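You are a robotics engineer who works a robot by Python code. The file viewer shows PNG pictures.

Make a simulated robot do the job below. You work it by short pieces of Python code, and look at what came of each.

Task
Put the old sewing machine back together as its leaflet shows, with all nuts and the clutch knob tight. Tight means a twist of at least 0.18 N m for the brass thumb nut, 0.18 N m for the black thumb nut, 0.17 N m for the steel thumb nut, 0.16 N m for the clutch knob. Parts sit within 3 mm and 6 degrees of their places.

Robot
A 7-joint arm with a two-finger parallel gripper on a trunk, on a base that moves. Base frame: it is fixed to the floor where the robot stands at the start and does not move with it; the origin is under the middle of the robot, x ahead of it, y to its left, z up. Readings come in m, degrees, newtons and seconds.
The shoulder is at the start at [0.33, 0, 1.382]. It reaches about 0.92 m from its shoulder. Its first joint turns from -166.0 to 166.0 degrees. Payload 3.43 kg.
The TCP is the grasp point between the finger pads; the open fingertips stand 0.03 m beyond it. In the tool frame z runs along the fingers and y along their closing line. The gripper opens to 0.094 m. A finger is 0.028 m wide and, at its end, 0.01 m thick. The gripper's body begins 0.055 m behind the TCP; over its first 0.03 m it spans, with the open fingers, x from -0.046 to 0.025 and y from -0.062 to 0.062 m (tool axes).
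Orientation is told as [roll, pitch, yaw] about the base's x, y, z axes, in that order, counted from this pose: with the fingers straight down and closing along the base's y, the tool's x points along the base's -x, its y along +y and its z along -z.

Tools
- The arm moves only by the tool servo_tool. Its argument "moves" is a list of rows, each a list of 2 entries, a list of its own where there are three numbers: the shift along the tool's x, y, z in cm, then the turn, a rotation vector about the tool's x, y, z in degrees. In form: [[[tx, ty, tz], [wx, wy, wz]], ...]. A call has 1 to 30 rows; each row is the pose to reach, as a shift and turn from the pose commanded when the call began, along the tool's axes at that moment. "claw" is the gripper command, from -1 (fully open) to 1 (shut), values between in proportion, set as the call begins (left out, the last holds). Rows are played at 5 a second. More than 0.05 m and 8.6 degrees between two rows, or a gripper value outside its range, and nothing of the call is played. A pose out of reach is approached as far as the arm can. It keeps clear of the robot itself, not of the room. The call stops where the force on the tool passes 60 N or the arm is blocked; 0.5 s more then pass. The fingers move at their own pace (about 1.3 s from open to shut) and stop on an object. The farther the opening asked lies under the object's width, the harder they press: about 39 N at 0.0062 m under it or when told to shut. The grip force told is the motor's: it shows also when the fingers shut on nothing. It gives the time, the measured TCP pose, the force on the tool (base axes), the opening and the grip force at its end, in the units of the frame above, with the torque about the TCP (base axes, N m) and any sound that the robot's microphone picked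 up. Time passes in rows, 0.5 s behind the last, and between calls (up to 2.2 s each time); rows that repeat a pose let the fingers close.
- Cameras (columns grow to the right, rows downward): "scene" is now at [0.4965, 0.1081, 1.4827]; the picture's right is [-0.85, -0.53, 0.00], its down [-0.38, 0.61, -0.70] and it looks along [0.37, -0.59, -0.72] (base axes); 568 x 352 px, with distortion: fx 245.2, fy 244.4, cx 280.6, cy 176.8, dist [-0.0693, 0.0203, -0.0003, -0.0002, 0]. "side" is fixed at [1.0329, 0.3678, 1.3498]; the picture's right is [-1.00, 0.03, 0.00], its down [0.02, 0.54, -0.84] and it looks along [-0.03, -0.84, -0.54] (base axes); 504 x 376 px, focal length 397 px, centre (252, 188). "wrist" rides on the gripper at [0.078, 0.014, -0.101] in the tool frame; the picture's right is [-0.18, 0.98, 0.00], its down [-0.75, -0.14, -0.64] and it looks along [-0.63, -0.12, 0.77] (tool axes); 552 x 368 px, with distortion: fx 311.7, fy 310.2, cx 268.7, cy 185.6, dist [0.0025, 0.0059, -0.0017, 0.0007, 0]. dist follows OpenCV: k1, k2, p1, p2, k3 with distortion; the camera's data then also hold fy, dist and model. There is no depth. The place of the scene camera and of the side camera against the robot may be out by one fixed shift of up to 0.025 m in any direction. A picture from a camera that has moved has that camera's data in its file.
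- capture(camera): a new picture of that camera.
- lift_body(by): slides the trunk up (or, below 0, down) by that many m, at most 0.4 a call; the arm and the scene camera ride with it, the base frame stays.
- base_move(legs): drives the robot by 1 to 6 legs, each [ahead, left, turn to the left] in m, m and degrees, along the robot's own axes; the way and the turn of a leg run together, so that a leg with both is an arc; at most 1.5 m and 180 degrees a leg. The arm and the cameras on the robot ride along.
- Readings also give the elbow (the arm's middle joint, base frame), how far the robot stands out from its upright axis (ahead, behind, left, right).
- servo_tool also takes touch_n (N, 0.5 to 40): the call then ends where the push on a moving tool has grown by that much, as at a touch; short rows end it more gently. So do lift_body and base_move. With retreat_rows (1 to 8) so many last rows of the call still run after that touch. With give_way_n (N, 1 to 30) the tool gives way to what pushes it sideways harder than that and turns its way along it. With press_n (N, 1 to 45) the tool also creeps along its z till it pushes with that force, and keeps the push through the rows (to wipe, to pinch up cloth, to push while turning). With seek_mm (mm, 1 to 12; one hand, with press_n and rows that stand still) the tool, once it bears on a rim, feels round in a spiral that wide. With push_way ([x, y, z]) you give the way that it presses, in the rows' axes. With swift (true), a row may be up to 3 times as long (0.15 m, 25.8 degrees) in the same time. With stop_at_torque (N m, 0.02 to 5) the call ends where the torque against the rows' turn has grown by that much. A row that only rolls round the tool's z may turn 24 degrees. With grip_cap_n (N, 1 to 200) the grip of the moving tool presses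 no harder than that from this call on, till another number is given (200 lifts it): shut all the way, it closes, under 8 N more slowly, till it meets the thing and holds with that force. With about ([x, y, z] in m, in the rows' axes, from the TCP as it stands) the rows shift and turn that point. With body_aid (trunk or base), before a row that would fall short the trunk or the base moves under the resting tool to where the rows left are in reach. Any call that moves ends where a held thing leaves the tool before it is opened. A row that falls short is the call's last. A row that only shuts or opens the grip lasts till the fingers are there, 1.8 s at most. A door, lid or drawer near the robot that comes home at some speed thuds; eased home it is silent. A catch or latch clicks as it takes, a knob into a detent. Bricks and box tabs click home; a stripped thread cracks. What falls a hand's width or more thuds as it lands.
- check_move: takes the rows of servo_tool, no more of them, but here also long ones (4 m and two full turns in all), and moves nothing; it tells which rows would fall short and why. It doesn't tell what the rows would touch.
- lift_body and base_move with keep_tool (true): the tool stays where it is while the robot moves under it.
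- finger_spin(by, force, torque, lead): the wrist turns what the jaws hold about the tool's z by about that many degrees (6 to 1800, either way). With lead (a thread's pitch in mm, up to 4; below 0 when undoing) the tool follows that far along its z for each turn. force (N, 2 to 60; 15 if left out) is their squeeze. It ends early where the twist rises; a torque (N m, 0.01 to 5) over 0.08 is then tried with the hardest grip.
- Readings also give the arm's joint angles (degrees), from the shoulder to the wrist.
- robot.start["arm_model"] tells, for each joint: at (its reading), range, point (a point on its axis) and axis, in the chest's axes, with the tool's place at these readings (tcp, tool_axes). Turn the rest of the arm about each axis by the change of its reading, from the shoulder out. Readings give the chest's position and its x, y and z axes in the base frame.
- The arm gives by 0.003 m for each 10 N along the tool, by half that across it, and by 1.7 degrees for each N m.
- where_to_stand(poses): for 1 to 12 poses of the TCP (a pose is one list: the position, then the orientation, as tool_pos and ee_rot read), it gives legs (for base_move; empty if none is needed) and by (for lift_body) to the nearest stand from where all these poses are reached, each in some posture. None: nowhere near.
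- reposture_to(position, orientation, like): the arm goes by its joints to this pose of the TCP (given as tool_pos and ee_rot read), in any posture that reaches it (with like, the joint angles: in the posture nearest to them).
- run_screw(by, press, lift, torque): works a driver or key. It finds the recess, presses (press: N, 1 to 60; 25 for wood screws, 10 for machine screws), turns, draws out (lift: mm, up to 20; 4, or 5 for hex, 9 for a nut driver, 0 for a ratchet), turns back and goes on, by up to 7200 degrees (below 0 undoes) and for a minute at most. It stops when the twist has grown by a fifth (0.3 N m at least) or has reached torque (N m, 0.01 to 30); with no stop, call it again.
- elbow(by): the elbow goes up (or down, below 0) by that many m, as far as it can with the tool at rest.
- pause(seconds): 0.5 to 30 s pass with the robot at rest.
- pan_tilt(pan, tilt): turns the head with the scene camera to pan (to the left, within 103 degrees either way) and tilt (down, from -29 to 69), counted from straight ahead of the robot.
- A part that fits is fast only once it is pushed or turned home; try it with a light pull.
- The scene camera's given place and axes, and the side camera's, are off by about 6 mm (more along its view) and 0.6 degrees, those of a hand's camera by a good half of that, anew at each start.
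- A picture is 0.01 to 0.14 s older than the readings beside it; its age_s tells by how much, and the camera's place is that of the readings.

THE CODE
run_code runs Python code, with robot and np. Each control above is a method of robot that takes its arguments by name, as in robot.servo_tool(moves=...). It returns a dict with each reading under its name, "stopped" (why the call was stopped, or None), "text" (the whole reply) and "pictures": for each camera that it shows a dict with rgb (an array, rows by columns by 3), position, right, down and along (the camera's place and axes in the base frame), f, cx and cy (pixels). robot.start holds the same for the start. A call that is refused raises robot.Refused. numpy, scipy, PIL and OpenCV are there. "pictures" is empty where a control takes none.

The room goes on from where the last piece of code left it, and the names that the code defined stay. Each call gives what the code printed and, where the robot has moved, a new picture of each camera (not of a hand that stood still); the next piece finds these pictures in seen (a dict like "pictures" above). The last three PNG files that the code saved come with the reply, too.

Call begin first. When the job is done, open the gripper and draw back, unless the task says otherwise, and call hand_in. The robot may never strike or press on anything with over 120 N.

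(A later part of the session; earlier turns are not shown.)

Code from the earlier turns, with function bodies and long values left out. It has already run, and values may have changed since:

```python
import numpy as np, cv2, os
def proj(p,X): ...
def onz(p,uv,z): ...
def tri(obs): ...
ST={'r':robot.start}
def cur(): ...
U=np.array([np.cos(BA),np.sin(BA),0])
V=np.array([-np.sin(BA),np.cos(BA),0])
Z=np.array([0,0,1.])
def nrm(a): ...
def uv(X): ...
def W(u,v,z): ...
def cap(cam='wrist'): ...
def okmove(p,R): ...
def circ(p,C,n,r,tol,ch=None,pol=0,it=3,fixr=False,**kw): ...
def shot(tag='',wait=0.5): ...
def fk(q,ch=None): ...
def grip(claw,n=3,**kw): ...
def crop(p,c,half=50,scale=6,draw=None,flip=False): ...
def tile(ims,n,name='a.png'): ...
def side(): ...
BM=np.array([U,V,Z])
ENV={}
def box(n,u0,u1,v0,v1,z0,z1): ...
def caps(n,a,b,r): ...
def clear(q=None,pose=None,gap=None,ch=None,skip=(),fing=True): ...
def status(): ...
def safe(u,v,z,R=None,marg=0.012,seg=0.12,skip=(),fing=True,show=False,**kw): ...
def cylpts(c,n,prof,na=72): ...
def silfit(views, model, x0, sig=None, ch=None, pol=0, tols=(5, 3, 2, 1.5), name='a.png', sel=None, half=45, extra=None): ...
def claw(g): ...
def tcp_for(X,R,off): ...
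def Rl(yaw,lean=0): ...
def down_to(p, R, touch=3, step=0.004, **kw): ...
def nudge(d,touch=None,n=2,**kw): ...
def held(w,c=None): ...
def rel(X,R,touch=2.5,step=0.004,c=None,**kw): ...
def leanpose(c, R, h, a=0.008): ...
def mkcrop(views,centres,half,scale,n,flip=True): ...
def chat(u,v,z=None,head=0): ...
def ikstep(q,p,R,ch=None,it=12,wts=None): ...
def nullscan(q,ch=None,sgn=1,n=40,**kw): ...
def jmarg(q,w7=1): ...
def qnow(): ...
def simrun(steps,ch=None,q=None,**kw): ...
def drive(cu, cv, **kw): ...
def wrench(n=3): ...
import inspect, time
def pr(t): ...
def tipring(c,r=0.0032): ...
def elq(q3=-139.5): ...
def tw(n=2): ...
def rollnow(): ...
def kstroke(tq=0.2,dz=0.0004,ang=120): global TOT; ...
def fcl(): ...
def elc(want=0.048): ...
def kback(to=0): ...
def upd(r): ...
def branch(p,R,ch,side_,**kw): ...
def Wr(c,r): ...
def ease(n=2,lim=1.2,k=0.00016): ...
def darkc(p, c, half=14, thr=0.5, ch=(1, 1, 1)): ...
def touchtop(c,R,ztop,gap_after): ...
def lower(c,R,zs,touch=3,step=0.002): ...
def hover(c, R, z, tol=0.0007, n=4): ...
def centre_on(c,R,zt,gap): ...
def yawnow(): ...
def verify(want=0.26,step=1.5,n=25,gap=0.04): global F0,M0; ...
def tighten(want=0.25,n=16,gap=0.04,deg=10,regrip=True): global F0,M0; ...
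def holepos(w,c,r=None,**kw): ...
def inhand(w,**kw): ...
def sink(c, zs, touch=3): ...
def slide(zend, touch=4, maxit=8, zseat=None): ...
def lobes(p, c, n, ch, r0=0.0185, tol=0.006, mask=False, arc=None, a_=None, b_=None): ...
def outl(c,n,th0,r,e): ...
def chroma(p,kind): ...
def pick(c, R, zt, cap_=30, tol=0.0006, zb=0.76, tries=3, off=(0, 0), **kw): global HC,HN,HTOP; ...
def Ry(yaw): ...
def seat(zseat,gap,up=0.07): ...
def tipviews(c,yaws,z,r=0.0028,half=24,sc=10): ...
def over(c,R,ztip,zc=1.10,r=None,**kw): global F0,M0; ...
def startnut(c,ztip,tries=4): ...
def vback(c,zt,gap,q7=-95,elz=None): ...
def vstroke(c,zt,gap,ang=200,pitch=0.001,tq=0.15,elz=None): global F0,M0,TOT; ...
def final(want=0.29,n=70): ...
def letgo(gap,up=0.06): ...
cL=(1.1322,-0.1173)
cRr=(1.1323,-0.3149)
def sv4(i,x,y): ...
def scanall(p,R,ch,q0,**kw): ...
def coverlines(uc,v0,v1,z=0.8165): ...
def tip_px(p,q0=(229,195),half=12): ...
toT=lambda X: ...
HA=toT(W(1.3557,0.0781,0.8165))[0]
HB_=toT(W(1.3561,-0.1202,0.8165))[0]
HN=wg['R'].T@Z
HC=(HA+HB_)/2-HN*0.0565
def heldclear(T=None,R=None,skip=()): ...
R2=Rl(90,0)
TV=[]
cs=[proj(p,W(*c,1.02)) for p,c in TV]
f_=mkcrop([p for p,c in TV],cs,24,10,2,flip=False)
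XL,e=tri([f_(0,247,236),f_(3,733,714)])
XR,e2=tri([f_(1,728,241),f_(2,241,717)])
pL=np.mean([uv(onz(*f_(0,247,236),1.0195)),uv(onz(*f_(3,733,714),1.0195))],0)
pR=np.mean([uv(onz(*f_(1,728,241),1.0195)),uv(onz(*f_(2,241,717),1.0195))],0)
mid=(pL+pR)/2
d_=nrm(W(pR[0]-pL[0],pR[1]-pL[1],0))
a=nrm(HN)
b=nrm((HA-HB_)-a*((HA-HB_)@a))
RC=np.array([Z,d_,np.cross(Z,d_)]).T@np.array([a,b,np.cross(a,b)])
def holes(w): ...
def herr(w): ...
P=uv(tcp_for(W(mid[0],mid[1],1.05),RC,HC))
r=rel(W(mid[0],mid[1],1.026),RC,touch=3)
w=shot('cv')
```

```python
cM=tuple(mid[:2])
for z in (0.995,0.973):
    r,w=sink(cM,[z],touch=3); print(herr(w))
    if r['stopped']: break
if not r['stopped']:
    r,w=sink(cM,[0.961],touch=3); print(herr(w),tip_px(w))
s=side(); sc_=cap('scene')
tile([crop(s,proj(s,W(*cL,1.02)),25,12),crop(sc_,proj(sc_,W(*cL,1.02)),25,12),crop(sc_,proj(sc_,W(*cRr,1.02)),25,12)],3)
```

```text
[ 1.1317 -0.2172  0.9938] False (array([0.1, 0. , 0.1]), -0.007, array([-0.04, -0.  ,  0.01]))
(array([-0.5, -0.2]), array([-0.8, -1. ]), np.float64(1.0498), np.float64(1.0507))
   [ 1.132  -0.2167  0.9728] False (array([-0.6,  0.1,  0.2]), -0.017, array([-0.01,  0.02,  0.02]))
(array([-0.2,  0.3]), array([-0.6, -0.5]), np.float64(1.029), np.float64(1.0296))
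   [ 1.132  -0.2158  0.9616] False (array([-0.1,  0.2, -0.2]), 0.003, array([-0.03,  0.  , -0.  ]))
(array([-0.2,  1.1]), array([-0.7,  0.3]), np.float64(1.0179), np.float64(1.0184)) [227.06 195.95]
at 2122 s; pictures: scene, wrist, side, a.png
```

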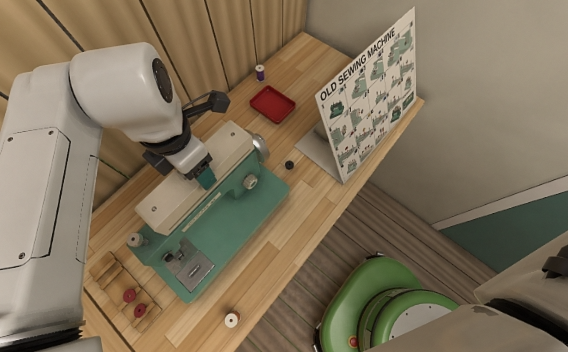

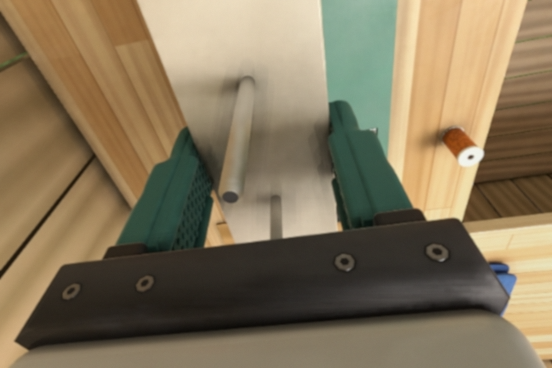

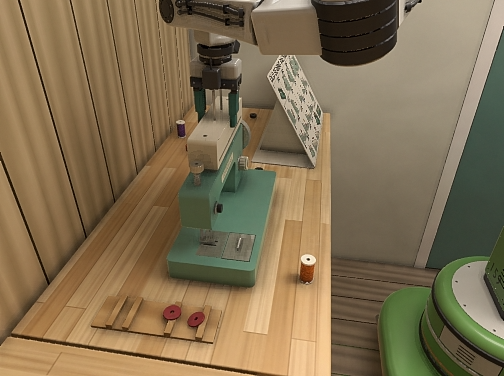

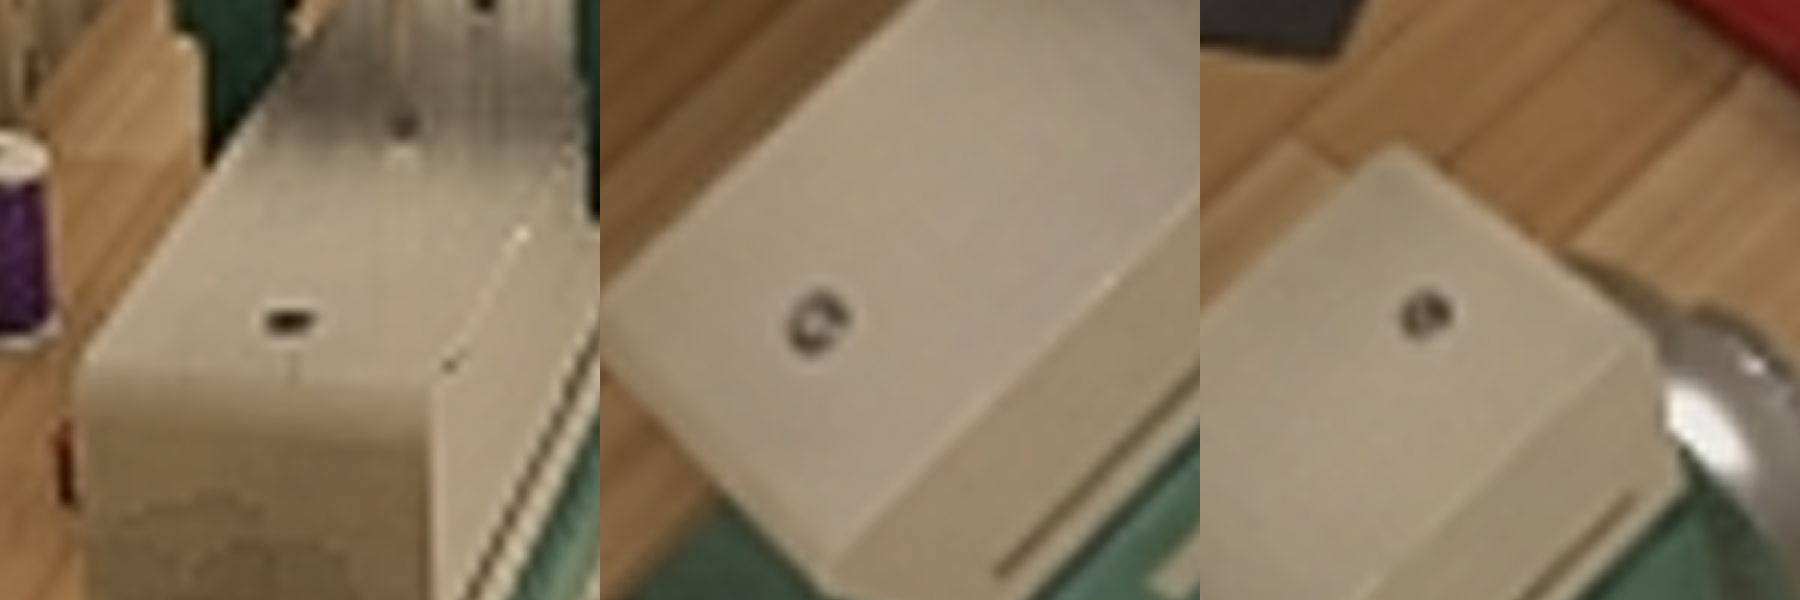

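```python
w=slide(0.946,touch=5,zseat=0.9503); print(herr(w))
r=nudge((0,0,-0.002),n=3); w=shot('a'); print(held(w),tw(2))
if held(w)[2]<0.953:
    nudge((0,0,0.001)); grip(claw(0.078),n=4); nudge((0,0,0.10),n=6); w=shot('a')
    box('cover',1.103,1.1615,-0.338,-0.094,0.95,1.0068); caps('pin1',(1.1322,-0.1925,1.0),(1.1322,-0.1925,1.069),0.003); caps('pin2',(1.1322,-0.2524,1.0),(1.1322,-0.2524,1.069),0.003)
    status()
s=side(); sc_=cap('scene')
tile([crop(s,proj(s,W(*cL,0.99)),40,8),crop(sc_,proj(sc_,W(1.132,-0.216,0.99)),80,4)],2)
```

```text
[ 1.1326 -0.2158  0.9496] True [-0.4  0.2  1.2]
(array([0.4, 1.1]), array([0.5, 0.2]), np.float64(1.0061), np.float64(1.0062))
[ 1.1326 -0.2158  0.9496] (array([1.1, 1.3, 7. ]), 0.028, array([-0.04,  0.06, -0.03]))
uv [ 1.1315 -0.2172  1.1183] rot [-0.2 -0.3 89.8] q [-70.4, 79.2, 88.6, 112.1, -80.1, -95.3, -130.9] elb [0.9008 0.0183 1.2997] gap 0.0778 F [0.2, 0.1, 1.2] clr [(0.0413, 'fing', 'pin1'), (0.1014, 'body', 'pin1'), (0.1346, 'neck', 'pin1')]
at 2133 s; pictures: scene, wrist, side, a.png
```

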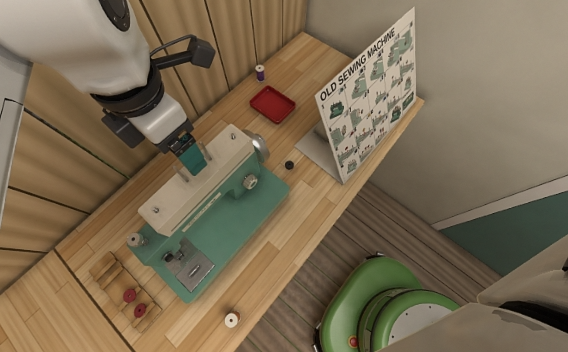

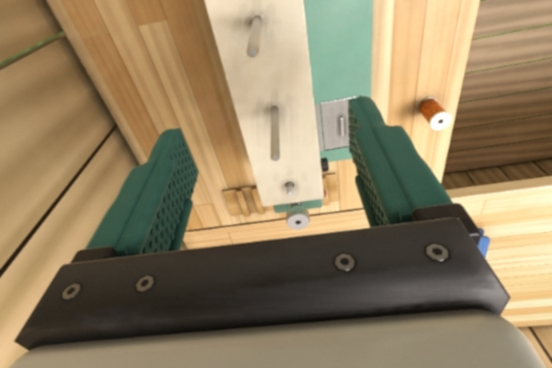

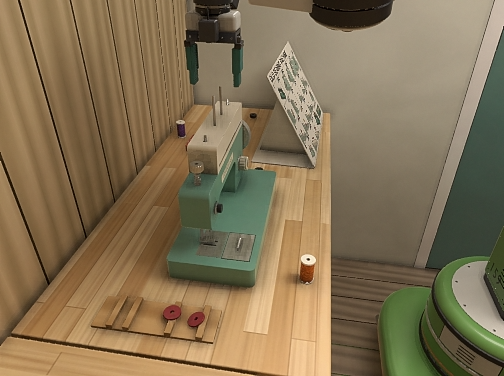

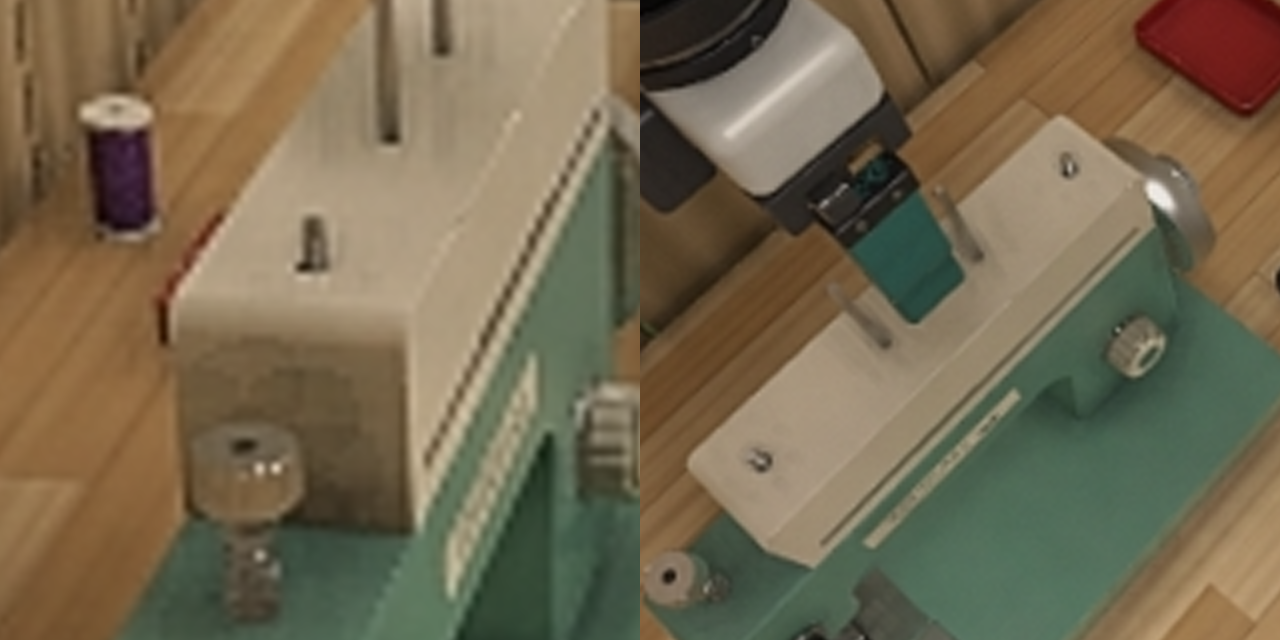

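```python
def search(c,stands,poses,gap=0.04,side_='L',k=8,skip=('bench',),zt=0.003):
    out=[]
    for st in stands:
        ch=chat(*st)
        for yaw,lean in poses:
            R=Rl(yaw,lean); p=leanpose(c,R,zt,0.008) if lean>0 else (W(c[0],c[1],0.79+zt) if lean==0 else tcp_for(W(c[0],c[1],0.76+zt)-nrm(R[:,0]*[1,1,0])*0.008,R,[-0.014,0,0.03]))
            hc=clear(pose=(p,R),gap=gap,skip=skip)[0]
            if hc[0]<0.008: continue
            b=branch(p,R,ch,side_)
            if b is None: continue
            q=b[2]; q,e=ikstep(q,p,R,ch); bq=None
            for sg in (1,-1):
                for qq,el,cc in nullscan(q,ch,sg,n=12,gap=gap,skip=skip)+[(q,None,clear(q,ch=ch,gap=gap,skip=skip))]:
                    if jmarg(qq)>8 and (bq is None or cc[0][0]+0.2*cc[1][0]>bq[0]): bq=(cc[0][0]+0.2*cc[1][0],cc[:3],np.round(qq),uv(fk(qq,ch)[2][3]))
            if bq: out.append((round(bq[0],4),st,yaw,lean)+bq[1:])
    for o in sorted(out,key=lambda a:-a[0])[:k]: print(o)
box('knobC',1.112,1.153,-0.387,-0.37,0.892,0.932)
t0=time.time()
search((1.074,-0.432),[(0.6,-0.35,1.38),(0.55,-0.5,1.38),(0.85,-0.22,1.38),(0.75,-0.3,1.38)],[(0,25),(0,40),(-20,30),(-35,30),(-180,0),(-180,-25),(-90,0),(90,0),(-150,0),(-200,-25),(-180,20)],k=12); print(time.time()-t0)
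```

```text
(0.0187, (0.6, -0.35, 1.38), -20, 30, [(0.0147, 'body', 'wheel'), (0.0198, 'fing', 'bed'), (0.0383, 'neck', 'leaflet')], array([-73.,  18.,  90.,  86., -20., -57.,   5.]), array([ 0.6677, -0.2537,  1.0264]))
(0.0187, (0.55, -0.5, 1.38), -20, 30, [(0.0147, 'body', 'wheel'), (0.0198, 'fing', 'bed'), (0.0383, 'neck', 'leaflet')], array([-69.,  32.,  83.,  70., -43., -48.,  21.]), array([ 0.6557, -0.3264,  1.0677]))
(0.0187, (0.85, -0.22, 1.38), -20, 30, [(0.0147, 'body', 'wheel'), (0.0198, 'fing', 'bed'), (0.0298, 'fore1', 'cover')], array([-53.,  38., 136., 113.,   4., -74., -73.]), array([ 0.9956, -0.071 ,  1.071 ]))
(0.0187, (0.75, -0.3, 1.38), -20, 30, [(0.0147, 'body', 'wheel'), (0.0198, 'fing', 'bed'), (0.0343, 'fore2', 'wheel')], array([-97.,  29., 136., 108.,  -8., -59., -25.]), array([ 0.7558, -0.1411,  1.0429]))
(0.0148, (0.6, -0.35, 1.38), -200, -25, [(0.0106, 'body', 'wheel'), (0.0208, 'fing', 'leafbase'), (0.0228, 'fore2', 'wheel')], array([-57.,  38.,  99.,  83., -30., -55., 161.]), array([ 0.7532, -0.1826,  1.0844]))
(0.0148, (0.55, -0.5, 1.38), -200, -25, [(0.0106, 'body', 'wheel'), (0.0208, 'fing', 'leafbase'), (0.0241, 'fore2', 'wheel')], array([-47.,  69., 132.,  65., -76., -20., 164.]), array([ 0.8024, -0.2729,  1.2262]))
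(0.0148, (0.75, -0.3, 1.38), -200, -25, [(0.0106, 'body', 'wheel'), (0.0209, 'fing', 'leafbase'), (0.024, 'fore2', 'wheel')], array([-103.,   25.,  135.,  107.,  -10.,  -65.,  163.]), array([ 0.7472, -0.1674,  1.0317]))
(0.0145, (0.85, -0.22, 1.38), -200, -25, [(0.0105, 'body', 'wheel'), (0.0198, 'fore2', 'wheel'), (0.0198, 'wrist', 'wheel')], array([-58.,  35., 134., 112.,  -2., -75., 116.]), array([ 0.9753, -0.0723,  1.0617]))
(0.0081, (0.55, -0.5, 1.38), 90, 0, [(0.0057, 'wrist', 'leaflet'), (0.0122, 'fore2', 'wheel'), (0.0147, 'neck', 'leaflet')], array([ 15.,  30., -51.,  63.,  23., -84., -60.]), array([ 0.7544, -0.5239,  1.0694]))
(0.0076, (0.85, -0.22, 1.38), -180, 0, [(0.0056, 'wrist', 'leaflet'), (0.01, 'body', 'wheel'), (0.0146, 'neck', 'leaflet')], array([ -7.,  67., 134.,  95., -57., -53.,  72.]), array([ 1.1833, -0.2058,  1.214 ]))
(0.0074, (0.75, -0.3, 1.38), -180, 0, [(0.0056, 'wrist', 'leaflet'), (0.0088, 'fore2', 'cover'), (0.01, 'body', 'wheel')], array([-20.,  72., 136.,  87., -67., -45.,  96.]), array([ 1.0819, -0.206 ,  1.2392]))
(-0.0012, (0.6, -0.35, 1.38), 90, 0, [(-0.001, 'fore2', 'wheel'), (-0.001, 'wrist', 'wheel'), (0.0146, 'neck', 'leaflet')], array([ 38.,  21., -51.,  75.,  16., -89., -79.]), array([ 0.7376, -0.4205,  1.041 ]))
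6.827597379684448
at 2133 s; pictures: none, as the robot has not moved
```

```python
del ENV['wheel']
for i,a_ in enumerate(np.radians([0,30,60])):
    M_=np.array([[np.cos(a_),0,np.sin(a_)],[0,1,0],[-np.sin(a_),0,np.cos(a_)]])
    ENV['wheel%d'%i]=('b',np.array([1.1327,-0.358,0.9115]),np.array([0.0475,0.012,0.0475*np.tan(np.radians(15))*1.05]),M_)
    M_=np.array([[-np.sin(a_),0,np.cos(a_)],[0,1,0],[-np.cos(a_),0,-np.sin(a_)]])
    ENV['wheel%d'%(i+3)]=('b',np.array([1.1327,-0.358,0.9115]),np.array([0.0475,0.012,0.0475*np.tan(np.radians(15))*1.05]),M_)
safe(1.13,-0.22,1.14,Rl(0,0)); drive(0.58,-0.36); status()
cn=(1.074,-0.432)
for yaw,lean in [(-10,30),(-15,30),(-20,30),(-15,38),(-20,38),(-25,38)]:
    R=Rl(yaw,lean); p=leanpose(cn,R,0.002,0.003); print(yaw,lean,clear(pose=(p,R),gap=0.04,skip=('bench',))[:3])
safe(1.03,-0.41,1.09,Rl(0,0),claw=claw(0.042)); b1=shot('b'); status()
c0=(1.074,-0.432,0.772); tile([crop(b1,proj(b1,W(*c0)),40,8,[(Wr(c0,0.0125),(255,0,0))])],1)
```

```text
drive None [0.1785, -0.3992, -10.9] [ 0.5832 -0.3569  1.3709] (0.0371, 'fing', 'pin2')
uv [ 0.9687 -0.2647  1.1406] rot [-0.1  0.   0.1] q [-69.8, 82.6, 88.5, 112.6, -83.7, -94.2, -42.6] elb [ 0.7438 -0.0229  1.3237] gap 0.0778 F [0.2, -0.1, 0.6] clr [(0.154, 'fing', 'pin1'), (0.1734, 'body', 'pin2'), (0.2139, 'neck', 'pin2')]
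-10 30 [(0.0117, 'body', 'leaflet'), (0.0218, 'fing', 'leafbase'), (0.0602, 'cam', 'bed')]
-15 30 [(0.0162, 'body', 'leaflet'), (0.021, 'fing', 'leafbase'), (0.0542, 'cam', 'bed')]
-20 30 [(0.0195, 'body', 'leaflet'), (0.0202, 'fing', 'leafbase'), (0.0489, 'cam', 'bed')]
-15 38 [(0.0122, 'body', 'bed'), (0.0204, 'fing', 'bed'), (0.0559, 'cam', 'bed')]
-20 38 [(0.0122, 'body', 'bed'), (0.0177, 'fing', 'bed'), (0.0501, 'cam', 'bed')]
-25 38 [(0.0122, 'body', 'bed'), (0.0154, 'fing', 'bed'), (0.0441, 'cam', 'bed')]
uv [ 1.0299 -0.4142  1.0891] rot [-0.1  0.   0.1] q [-44.9, 78.1, 90.7, 100.4, -78.1, -91.5, -55.5] elb [ 0.8633 -0.1274  1.2934] gap 0.0418 F [-0.2, -0.3, -1.1] clr [(0.0552, 'fing', 'leaflet'), (0.1211, 'body', 'leaflet'), (0.1667, 'neck', 'leaflet')]
at 2141 s; pictures: scene, wrist, side, a.png
```

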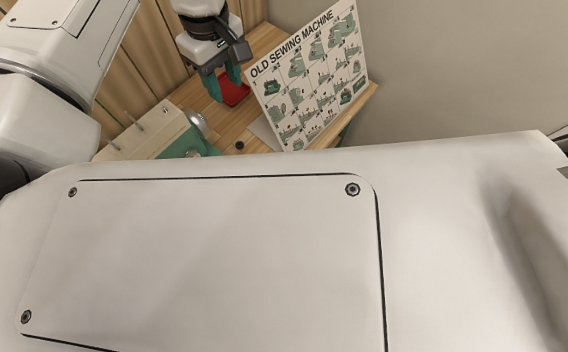

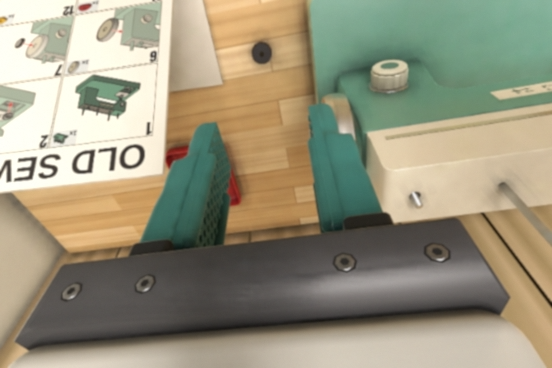

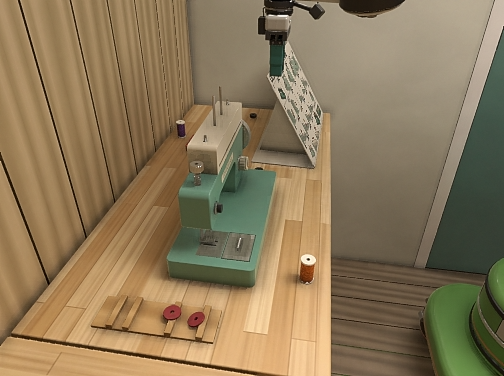

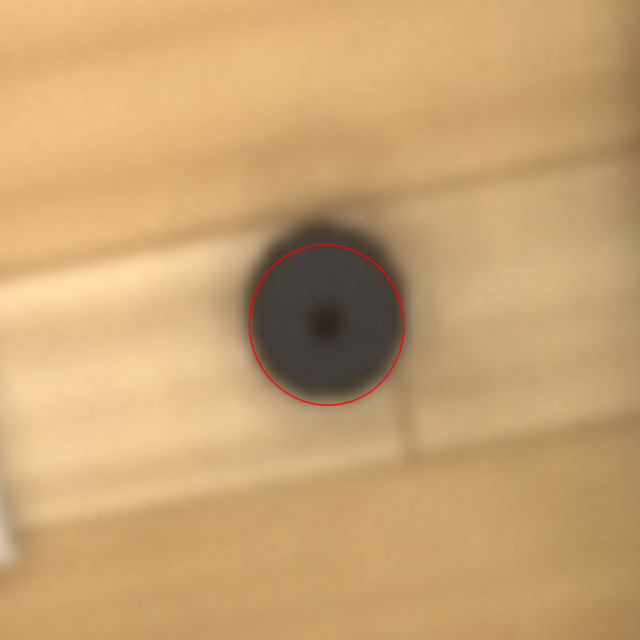

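```python
Lo=ENV['leaflet']; edge=np.array([W(*(Lo[1]+Lo[3][0]*Lo[2][0]+Lo[3][1]*t*Lo[2][1])) for t in np.linspace(-1,1,10)])
base_=np.array([W(0.93,-0.485,0.763),W(1.125,-0.485,0.763),W(1.125,-0.6,0.763)])
tile([crop(b1,(250,130),130,4,[(edge,(255,0,0)),(base_,(0,0,255)),(np.array([W(1.012,-0.2,0.81),W(1.012,-0.367,0.81),W(1.187,-0.367,0.81)]),(255,0,0))])],1)
RLn=Rl(-20,30); pg=leanpose(cn,RLn,0.002,0.003); zt_=RLn[:,2]
p_a=uv(pg-zt_*0.16); p_b=uv(pg-zt_*0.07); print(p_a,p_b,uv(pg))
simrun([(0.97,-0.37,1.06,Rl(-20,10)),(*p_a,RLn),(*p_b,RLn),(*uv(pg),RLn)],gap=0.04,skip=('bench',))
```

```text
[ 0.9933 -0.4026  0.9335] [ 1.0356 -0.418   0.8556] [ 1.0685 -0.43    0.795 ]
   (0.97, -0.37, 1.06) [-61.  77.  98. 119. -68. -82. -39.] 0.0 (0.0725, 'fing', 'leaflet') [ 0.7906 -0.0617  1.2797] (0.2073, 'fore2', 'pin2')
   (np.float64(0.9933032907018722), np.float64(-0.4026287998122489), np.float64(0.9335448267190434)) [-65.  62. 111. 116. -35. -62. -43.] 0.0 (0.0431, 'fing', 'leaflet') [ 0.7458 -0.0795  1.1828] (0.1641, 'fore2', 'cover')
   (np.float64(1.035589458637238), np.float64(-0.418019706261904), np.float64(0.8556025403784439)) [-58.  56. 112.  98. -33. -52. -39.] 0.0 (0.0184, 'body', 'leaflet') [ 0.7686 -0.1214  1.1499] (0.0918, 'fore2', 'cover')
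   (np.float64(1.068478700364745), np.float64(-0.42999041127830234), np.float64(0.7949807621135332)) [-50.  51. 109.  81. -34. -43. -36.] 0.0 (0.0181, 'body', 'leaflet') [ 0.7896 -0.1637  1.1286] (0.0515, 'fore2', 'cover')
at 2141 s; pictures: a.png
```

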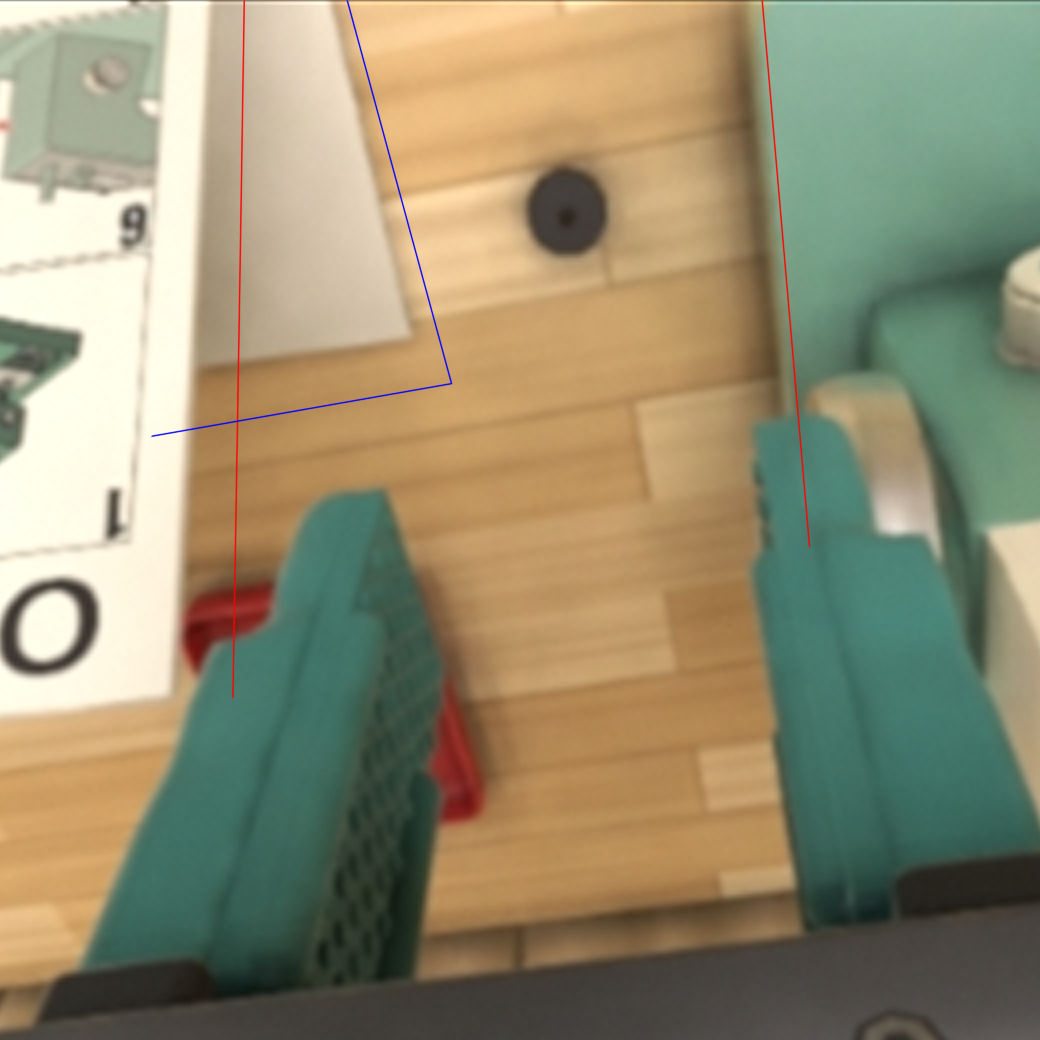

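```python
safe(0.97,-0.37,1.06,Rl(-20,10)); safe(*p_a,RLn); safe(*p_b,RLn,touch_n=5); b2=shot('b'); status()
p_c=uv(pg-zt_*0.025); safe(*p_c,RLn,touch_n=5,skip=('bench',)); b3=shot('b'); status()
x=silfit([b1,b2,b3],lambda x:cylpts(W(x[0],x[1],0.76),Z,[(x[2],0),(x[2],x[3])]),[1.074,-0.432,0.0125,0.013],ch=(1,1,1),pol=1,half=40)
```

```text
uv [ 1.0364 -0.4179  0.856 ] rot [  0.1 -30.1 -20.2] q [-58.3, 55.6, 111.6, 98.0, -32.9, -52.3, -39.0] elb [ 0.7677 -0.1259  1.1503] gap 0.0418 F [0.3, -0.4, -0.6] clr [(0.0185, 'body', 'leaflet'), (0.0264, 'fing', 'bed'), (0.0594, 'neck', 'leaflet')]
uv [ 1.0568 -0.4262  0.8152] rot [ -0.1 -30.  -19.8] q [-53.1, 52.8, 110.6, 87.4, -33.2, -46.6, -37.3] elb [ 0.7821 -0.149   1.1388] gap 0.0418 F [-0.7, -0.1, -0.5] clr [(0.0178, 'body', 'leaflet'), (0.0206, 'fing', 'bed'), (0.0416, 'neck', 'leaflet')]
fit [ 1.0759 -0.4325  0.0134  0.0097] med px 0.33 [47, 92, 106]
at 2151 s; pictures: scene, wrist, side, a.png
```

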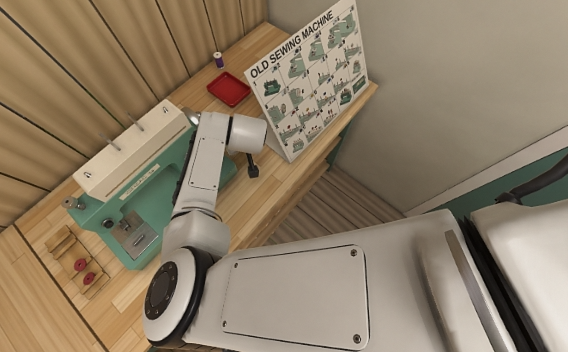

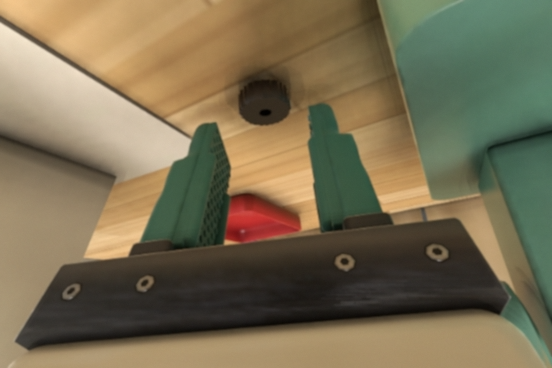

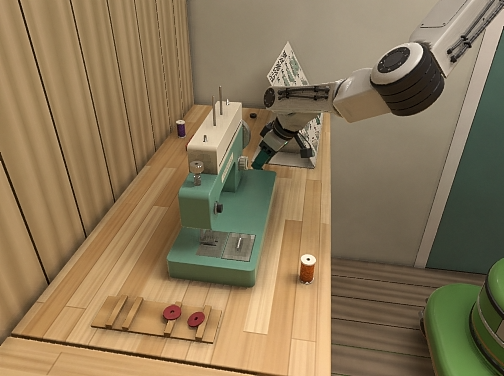

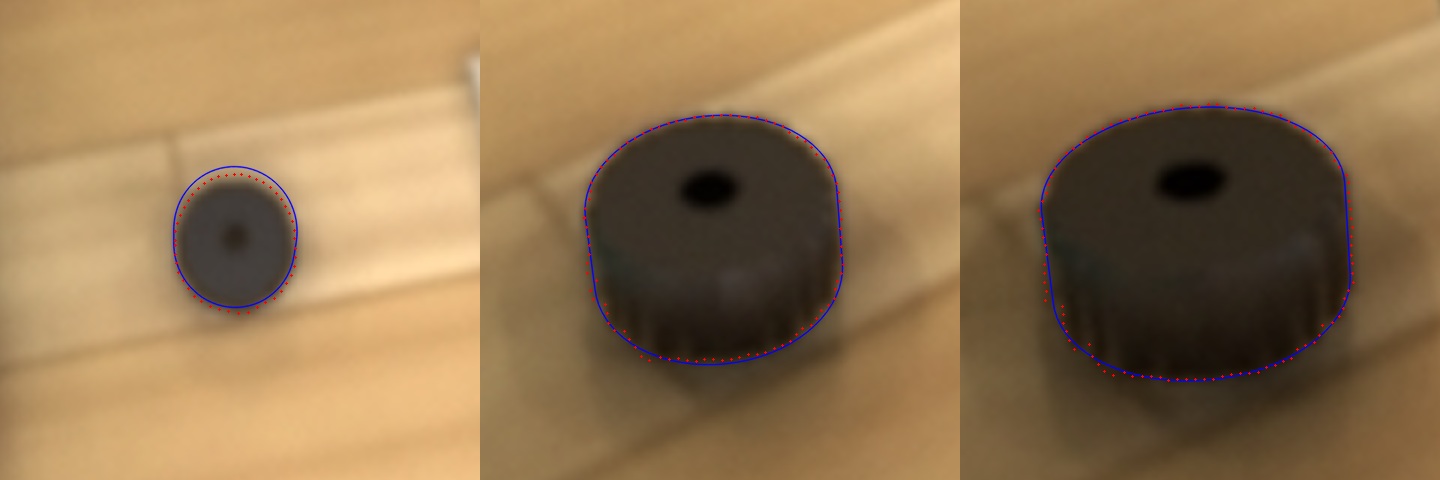

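```python
cn=(1.0748,-0.4323); pg=leanpose(cn,RLn,0.002,0.003)
r=down_to(pg,RLn,touch=3,step=0.003); w=shot('b'); print(r['stopped'],uv(w['T']),uv(pg)); print('corner',uv(w['T']+w['R']@[0.014,0,0.03]))
r=grip(1,n=6,grip_cap_n=30); wg=shot('bg'); print(r['finger_gap'],r['grip_force'],ST['r']['mean force'])
HC=wg['R'].T@(W(*cn,0.76)-wg['T']); HN=wg['R'].T@Z; RG=wg['R'].copy(); print(HC,HN)
nudge((-0.002,0.001,0.008),n=3); safe(*p_b,RLn,skip=('bench',)); w=shot('b'); status()
tile([crop(p,(267,140),50,6) for p in (wg,w)],2)
```

```text
None [ 1.0686 -0.4302  0.7948] [ 1.0693 -0.4303  0.795 ]
corner [ 1.0712 -0.4312  0.7618]
0.0248 27.0 [-0.87, -0.24, 1.06]
[ 0.013  -0.0006  0.0342] [-0.5016  0.0047 -0.8651]
uv [ 1.0359 -0.4159  0.855 ] rot [ -0.1 -29.9 -19.9] q [-58.3, 55.6, 111.8, 97.8, -33.1, -52.0, -39.3] elb [ 0.7679 -0.1195  1.1492] gap 0.0248 F [-0.9, 0.4, -0.2] clr [(0.0206, 'body', 'leaflet'), (0.0312, 'fing', 'bed'), (0.0601, 'neck', 'leaflet')]
at 2159 s; pictures: scene, wrist, side, a.png
```

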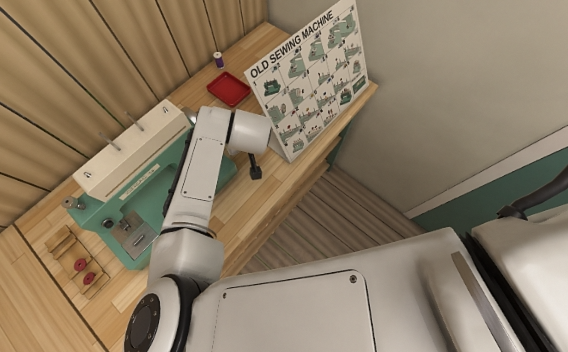

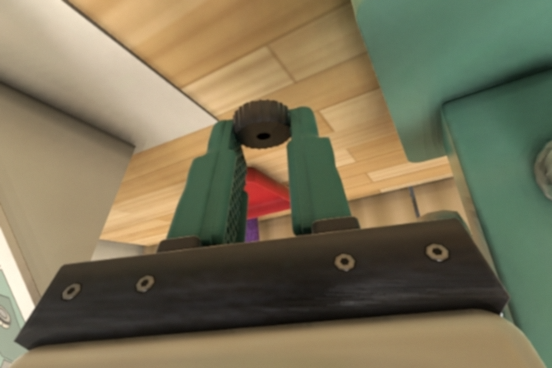

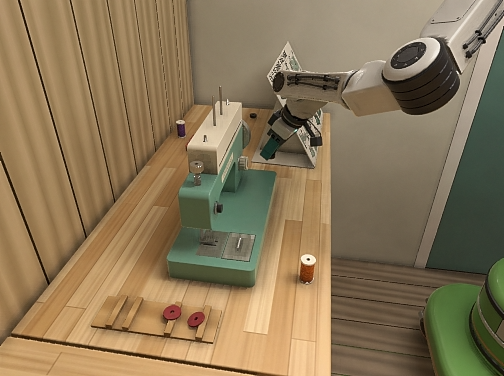

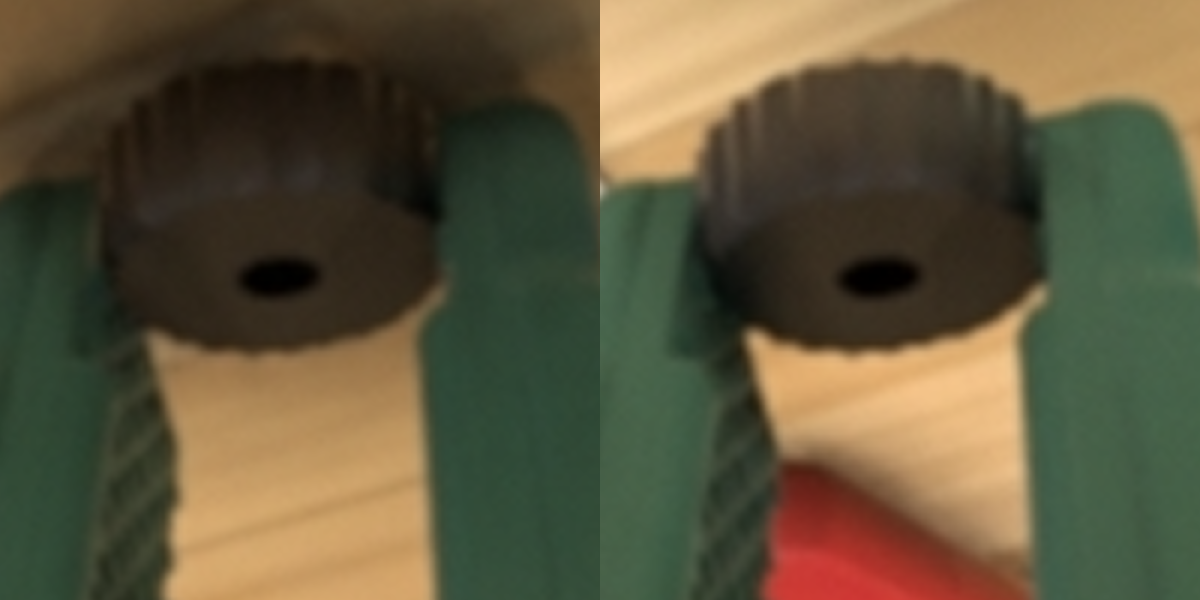

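```python
cs_=(0.948,-0.24); pp=tcp_for(W(*cs_,0.76),RG,HC)
simrun([(*p_a,RG),(*(uv(pp)+[0,0,0.10]),RG),(*uv(pp),RG)],skip=('bench',))
safe(*p_a,RG); safe(*(uv(pp)+[0,0,0.10]),RG); safe(*(uv(pp)+[0,0,0.012]),RG,skip=('bench',)); w=shot('b'); F0,M0=wrench(1)
r=rel(W(*cs_,0.757),RG,touch=2.5,step=0.001); w=shot('b'); print(r['stopped'],held(w),tw(1))
if held(w)[2]<0.7618:
    grip(claw(0.044),n=4,grip_cap_n=200); nudge((0,0,0.05),n=4); status()
```

```text
(np.float64(0.9933032907018722), np.float64(-0.4026287998122489), np.float64(0.9335448267190434)) [-66.  61. 112. 116. -35. -62. -43.] 0.0 (0.0281, 'body', 'leaflet') [ 0.7461 -0.0795  1.1815] (0.1646, 'fore2', 'cover')
   (np.float64(0.9426339710841356), np.float64(-0.2376234146973468), np.float64(0.8960975657354472)) [-84.  75. 127. 111. -44. -36. -29.] 0.0 (0.0659, 'fing', 'wheel0') [ 0.6468 -0.0078  1.2541] (0.2013, 'fore2', 'cover')
   (np.float64(0.9426339710841356), np.float64(-0.2376234146973468), np.float64(0.7960975657354472)) [-81.  65. 132.  95. -39. -27. -27.] 0.0 (0.0362, 'fing', 'bed') [ 0.6586 -0.0373  1.193 ] (0.172, 'fore2', 'spool')
stopped in row 16: the force on the tool changed by as much as was asked; the commanded pose now lies on the row's line, as far along as the tool got [ 0.947  -0.2411  0.7586] (array([-0.1, -0.4,  0.8]), 0.031, array([ 0.02, -0.02, -0.02]))
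uv [ 0.9409 -0.2388  0.8452] rot [  0.3 -30.  -19.8] q [-83.6, 69.8, 129.4, 103.7, -40.6, -32.3, -28.3] elb [ 0.6497 -0.0209  1.2204] gap 0.0436 F [0.7, -0.2, -0.3] clr [(0.0385, 'fing', 'bed'), (0.1124, 'body', 'bed'), (0.1231, 'cam', 'bench')]
at 2172 s; pictures: scene, wrist, side
```

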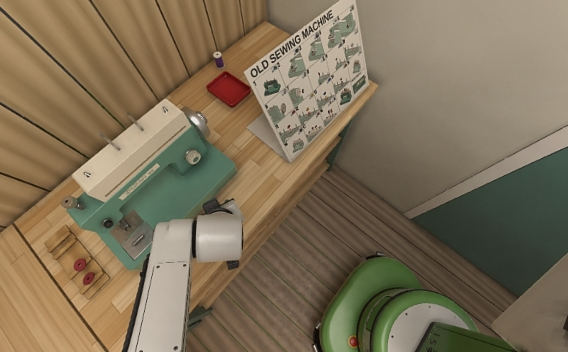

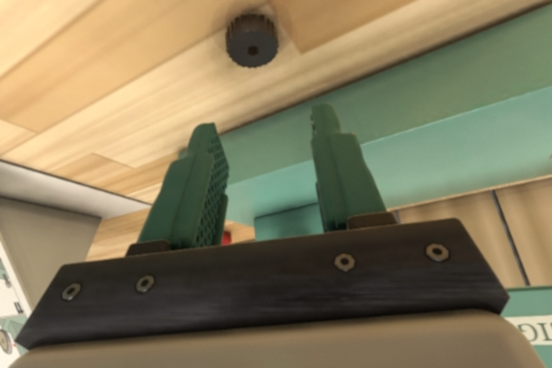

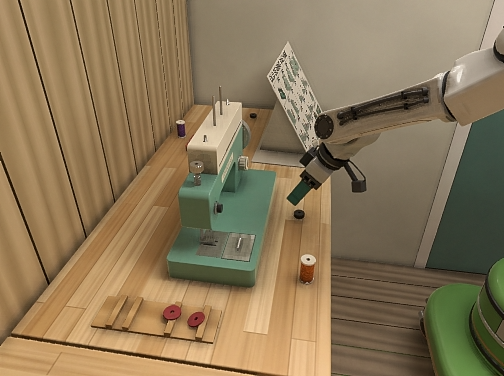

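```python
NV=[]
for yaw,z in [(-80,0.84),(50,0.84),(0,0.83)]:
    safe(0.947,-0.241,z,Rl(yaw,0)); NV.append(shot('bn')); print(qnow(),clear(qnow())[0])
c0=(0.947,-0.241,0.772)
obs=[(p,darkc(p,c0,half=12)[0]) for p in NV]; X,e=tri(obs); cN=uv(X); print(cN,e)
tile([crop(p,proj(p,W(*c0)),45,6,[(Wr(cN,0.003),(255,0,0)),(Wr(cN,0.0128),(255,0,0)),(Wr((cN[0],cN[1],0.76),0.0128),(0,0,255))]) for p in NV],3)
R1=Rl(0,0)
if abs(cN[2]-0.772)<0.004 and np.hypot(cN[0]-c0[0],cN[1]-c0[1])<0.005:
    hN=touchtop(cN,R1,0.772,0.042); hN=min(max(hN-0.0003,0.771),0.7735)
    wg,c=pick((cN[0],cN[1],hN),R1,0.7928,cap_=39,half=12); status()
```

```text
[-60.8  77.3 131.6  90.2 -73.5 -49.6  39.8] (0.0317, 'fing', 'bed')
[-75.9  58.5 112.2  92.4 -56.1 -72.6 -77.7] (0.0338, 'fing', 'bed')
[-70.3  65.2 119.6  89.8 -62.2 -63.3 -33.2] (0.0412, 'fing', 'bench')
[ 0.9446 -0.2399  0.7777] [0.9451 0.8482 1.7399]
at 2184 s; pictures: scene, wrist, side, a.png
```

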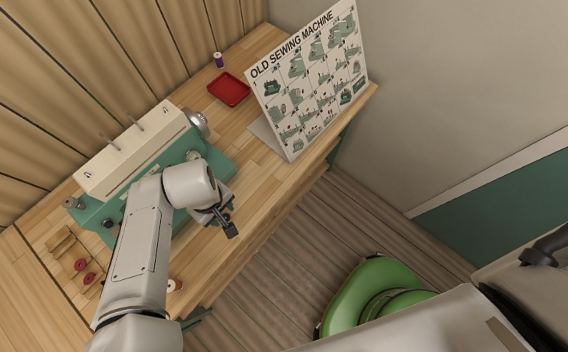

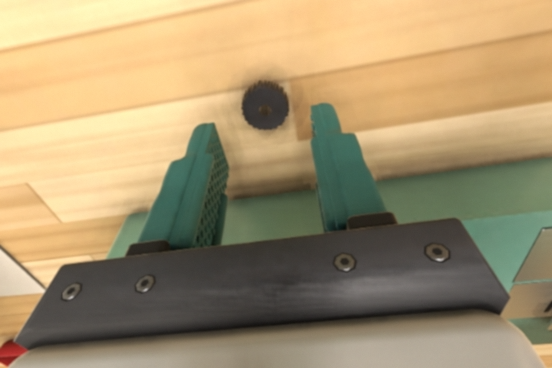

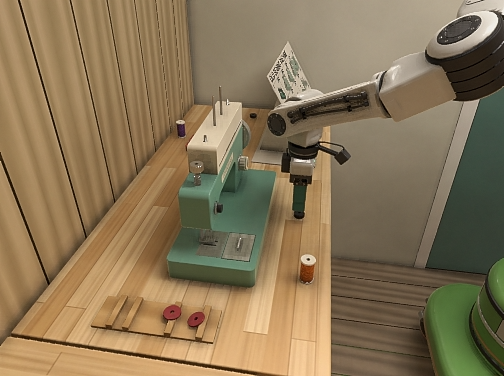

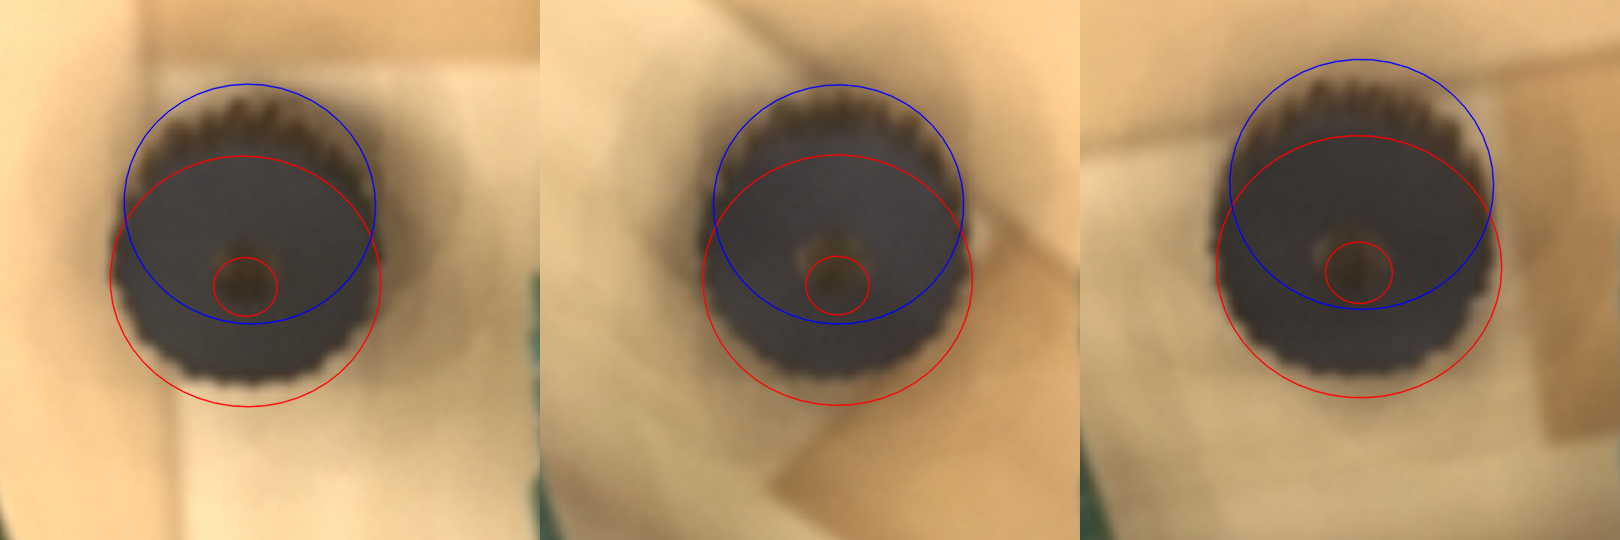

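```python
x=silfit(NV,lambda x:cylpts(W(x[0],x[1],0.76),Z,[(x[2],0),(x[2],x[3])]),[0.9446,-0.240,0.0127,0.012],ch=(1,1,1),pol=1,half=40)
cN=np.array([x[0],x[1],0.772]); RN=x[2]
_holepos=holepos
def holepos(w,c,r=None,rim=None,**kw):
    if rim is None: return _holepos(w,c,r=r,**kw)
    d=W(*c)-np.array(w['position']); a0=np.degrees(np.arctan2(d@V,d@U)); span=45 if w.get('gap',1)<0.03 else 85
    o=circ(w,W(*c),Z,rim,0.003,ch=(1,1,1),pol=1,mask=False,arc=(a0-span,a0+span),fixr=True); return uv(o[0])
hN=touchtop(cN,R1,0.772,0.042); hN=min(max(hN-0.0003,0.770),0.7735)
print([holepos(p,(cN[0],cN[1],hN),rim=RN) for p in NV])
```

```text
fit [ 0.9448 -0.2404  0.0124  0.0139] med px 0.69 [99, 99, 104]
touch True top 0.7742 F 1.1
[array([ 0.9444, -0.2404,  0.7735]), array([ 0.9446, -0.2402,  0.7735]), array([ 0.9452, -0.2408,  0.7735])]
at 2194 s; pictures: scene, wrist, side, a.png
```

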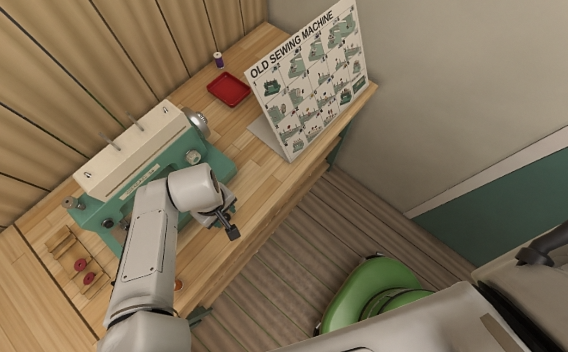

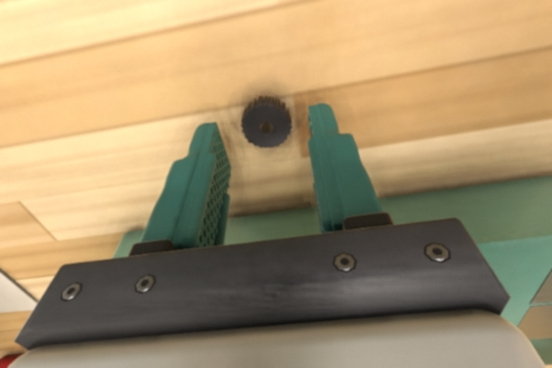

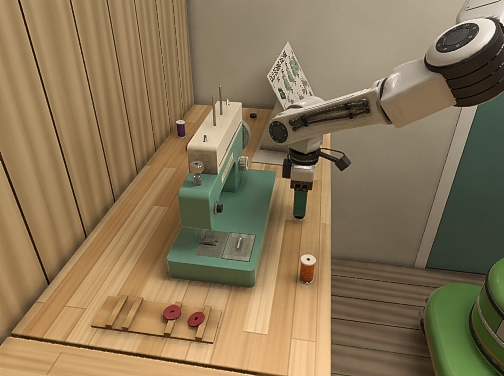

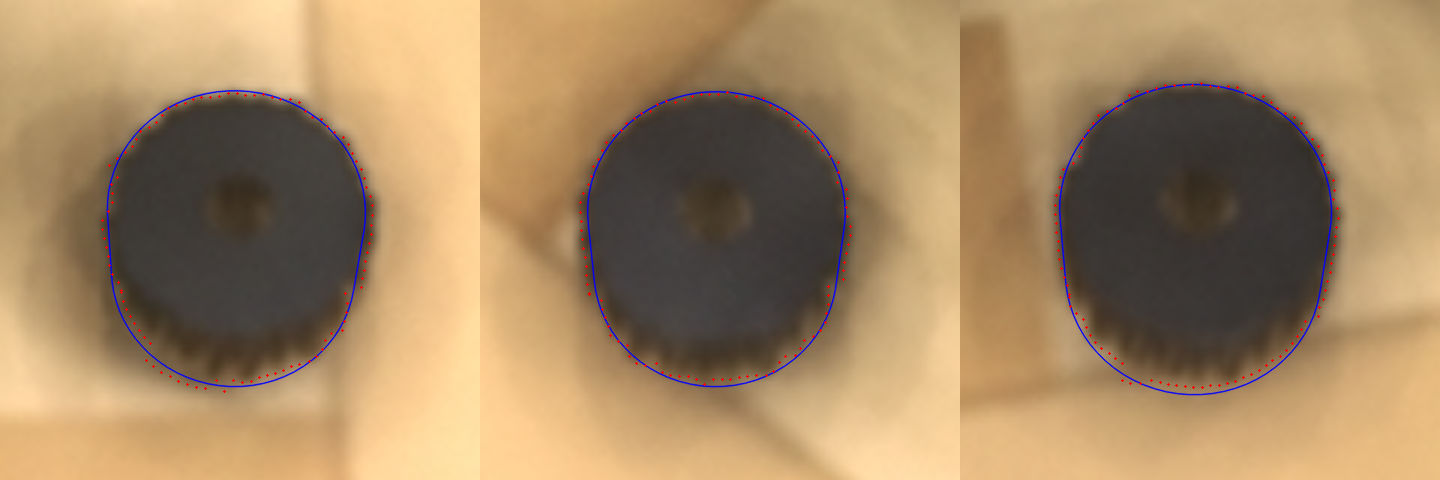

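```python
wg,c=pick((0.9447,-0.2404,0.7738),R1,0.7930,cap_=39,rim=RN); status()
im0=crop(wg,proj(wg,W(*c)),45,6,[(Wr(c,0.003),(255,0,0)),(Wr(c,RN),(255,0,0))]); tile([im0],1,'b.png')
safe(0.9447,-0.2404,0.87,skip=('bench',)); safe(0.96,-0.27,1.12); drive(0.72,-0.42); safe(1.1323,-0.315,1.125,Rl(0,0),marg=0.015)
vs,f_=tipviews((*cRr,1.0197),[-90,0,80],1.105); status()
```

```text
centre [ 0.9442 -0.2411  0.7738]
  tool [0.0005 0.0011 0.0193] dz -0.0002
gap 0.0251 grip 39.5 HC [0.0006 0.0007 0.0337] HN [ 0.0026 -0.0006 -1.    ] F [-0.33, 0.38, 2.51]
uv [ 0.9432 -0.2424  0.7932] rot [-0.1  0.2  0.4] q [-69.7, 61.1, 120.5, 84.4, -60.0, -60.7, -31.0] elb [ 0.7197 -0.0713  1.1769] gap 0.0251 F [0.7, 0.1, 2.2] clr [(0.0031, 'fing', 'bench'), (0.0486, 'body', 'bed'), (0.0787, 'fore2', 'cover')]
drive None [0.3024, -0.4892, -11.3] [ 0.719  -0.4219  1.3724] (0.0628, 'fing', 'pin2')
uv [ 1.1338 -0.3162  1.1041] rot [ 0.1  0.1 80. ] q [-69.0, 73.4, 85.7, 106.0, -75.2, -98.6, -115.5] elb [ 0.8835 -0.1019  1.2726] gap 0.0251 F [-0.8, 0.1, -0.8] clr [(0.0458, 'fing', 'pin2'), (0.0935, 'body', 'pin2'), (0.1317, 'neck', 'pin2')]
at 2217 s; pictures: scene, wrist, side, b.png, a.png
```

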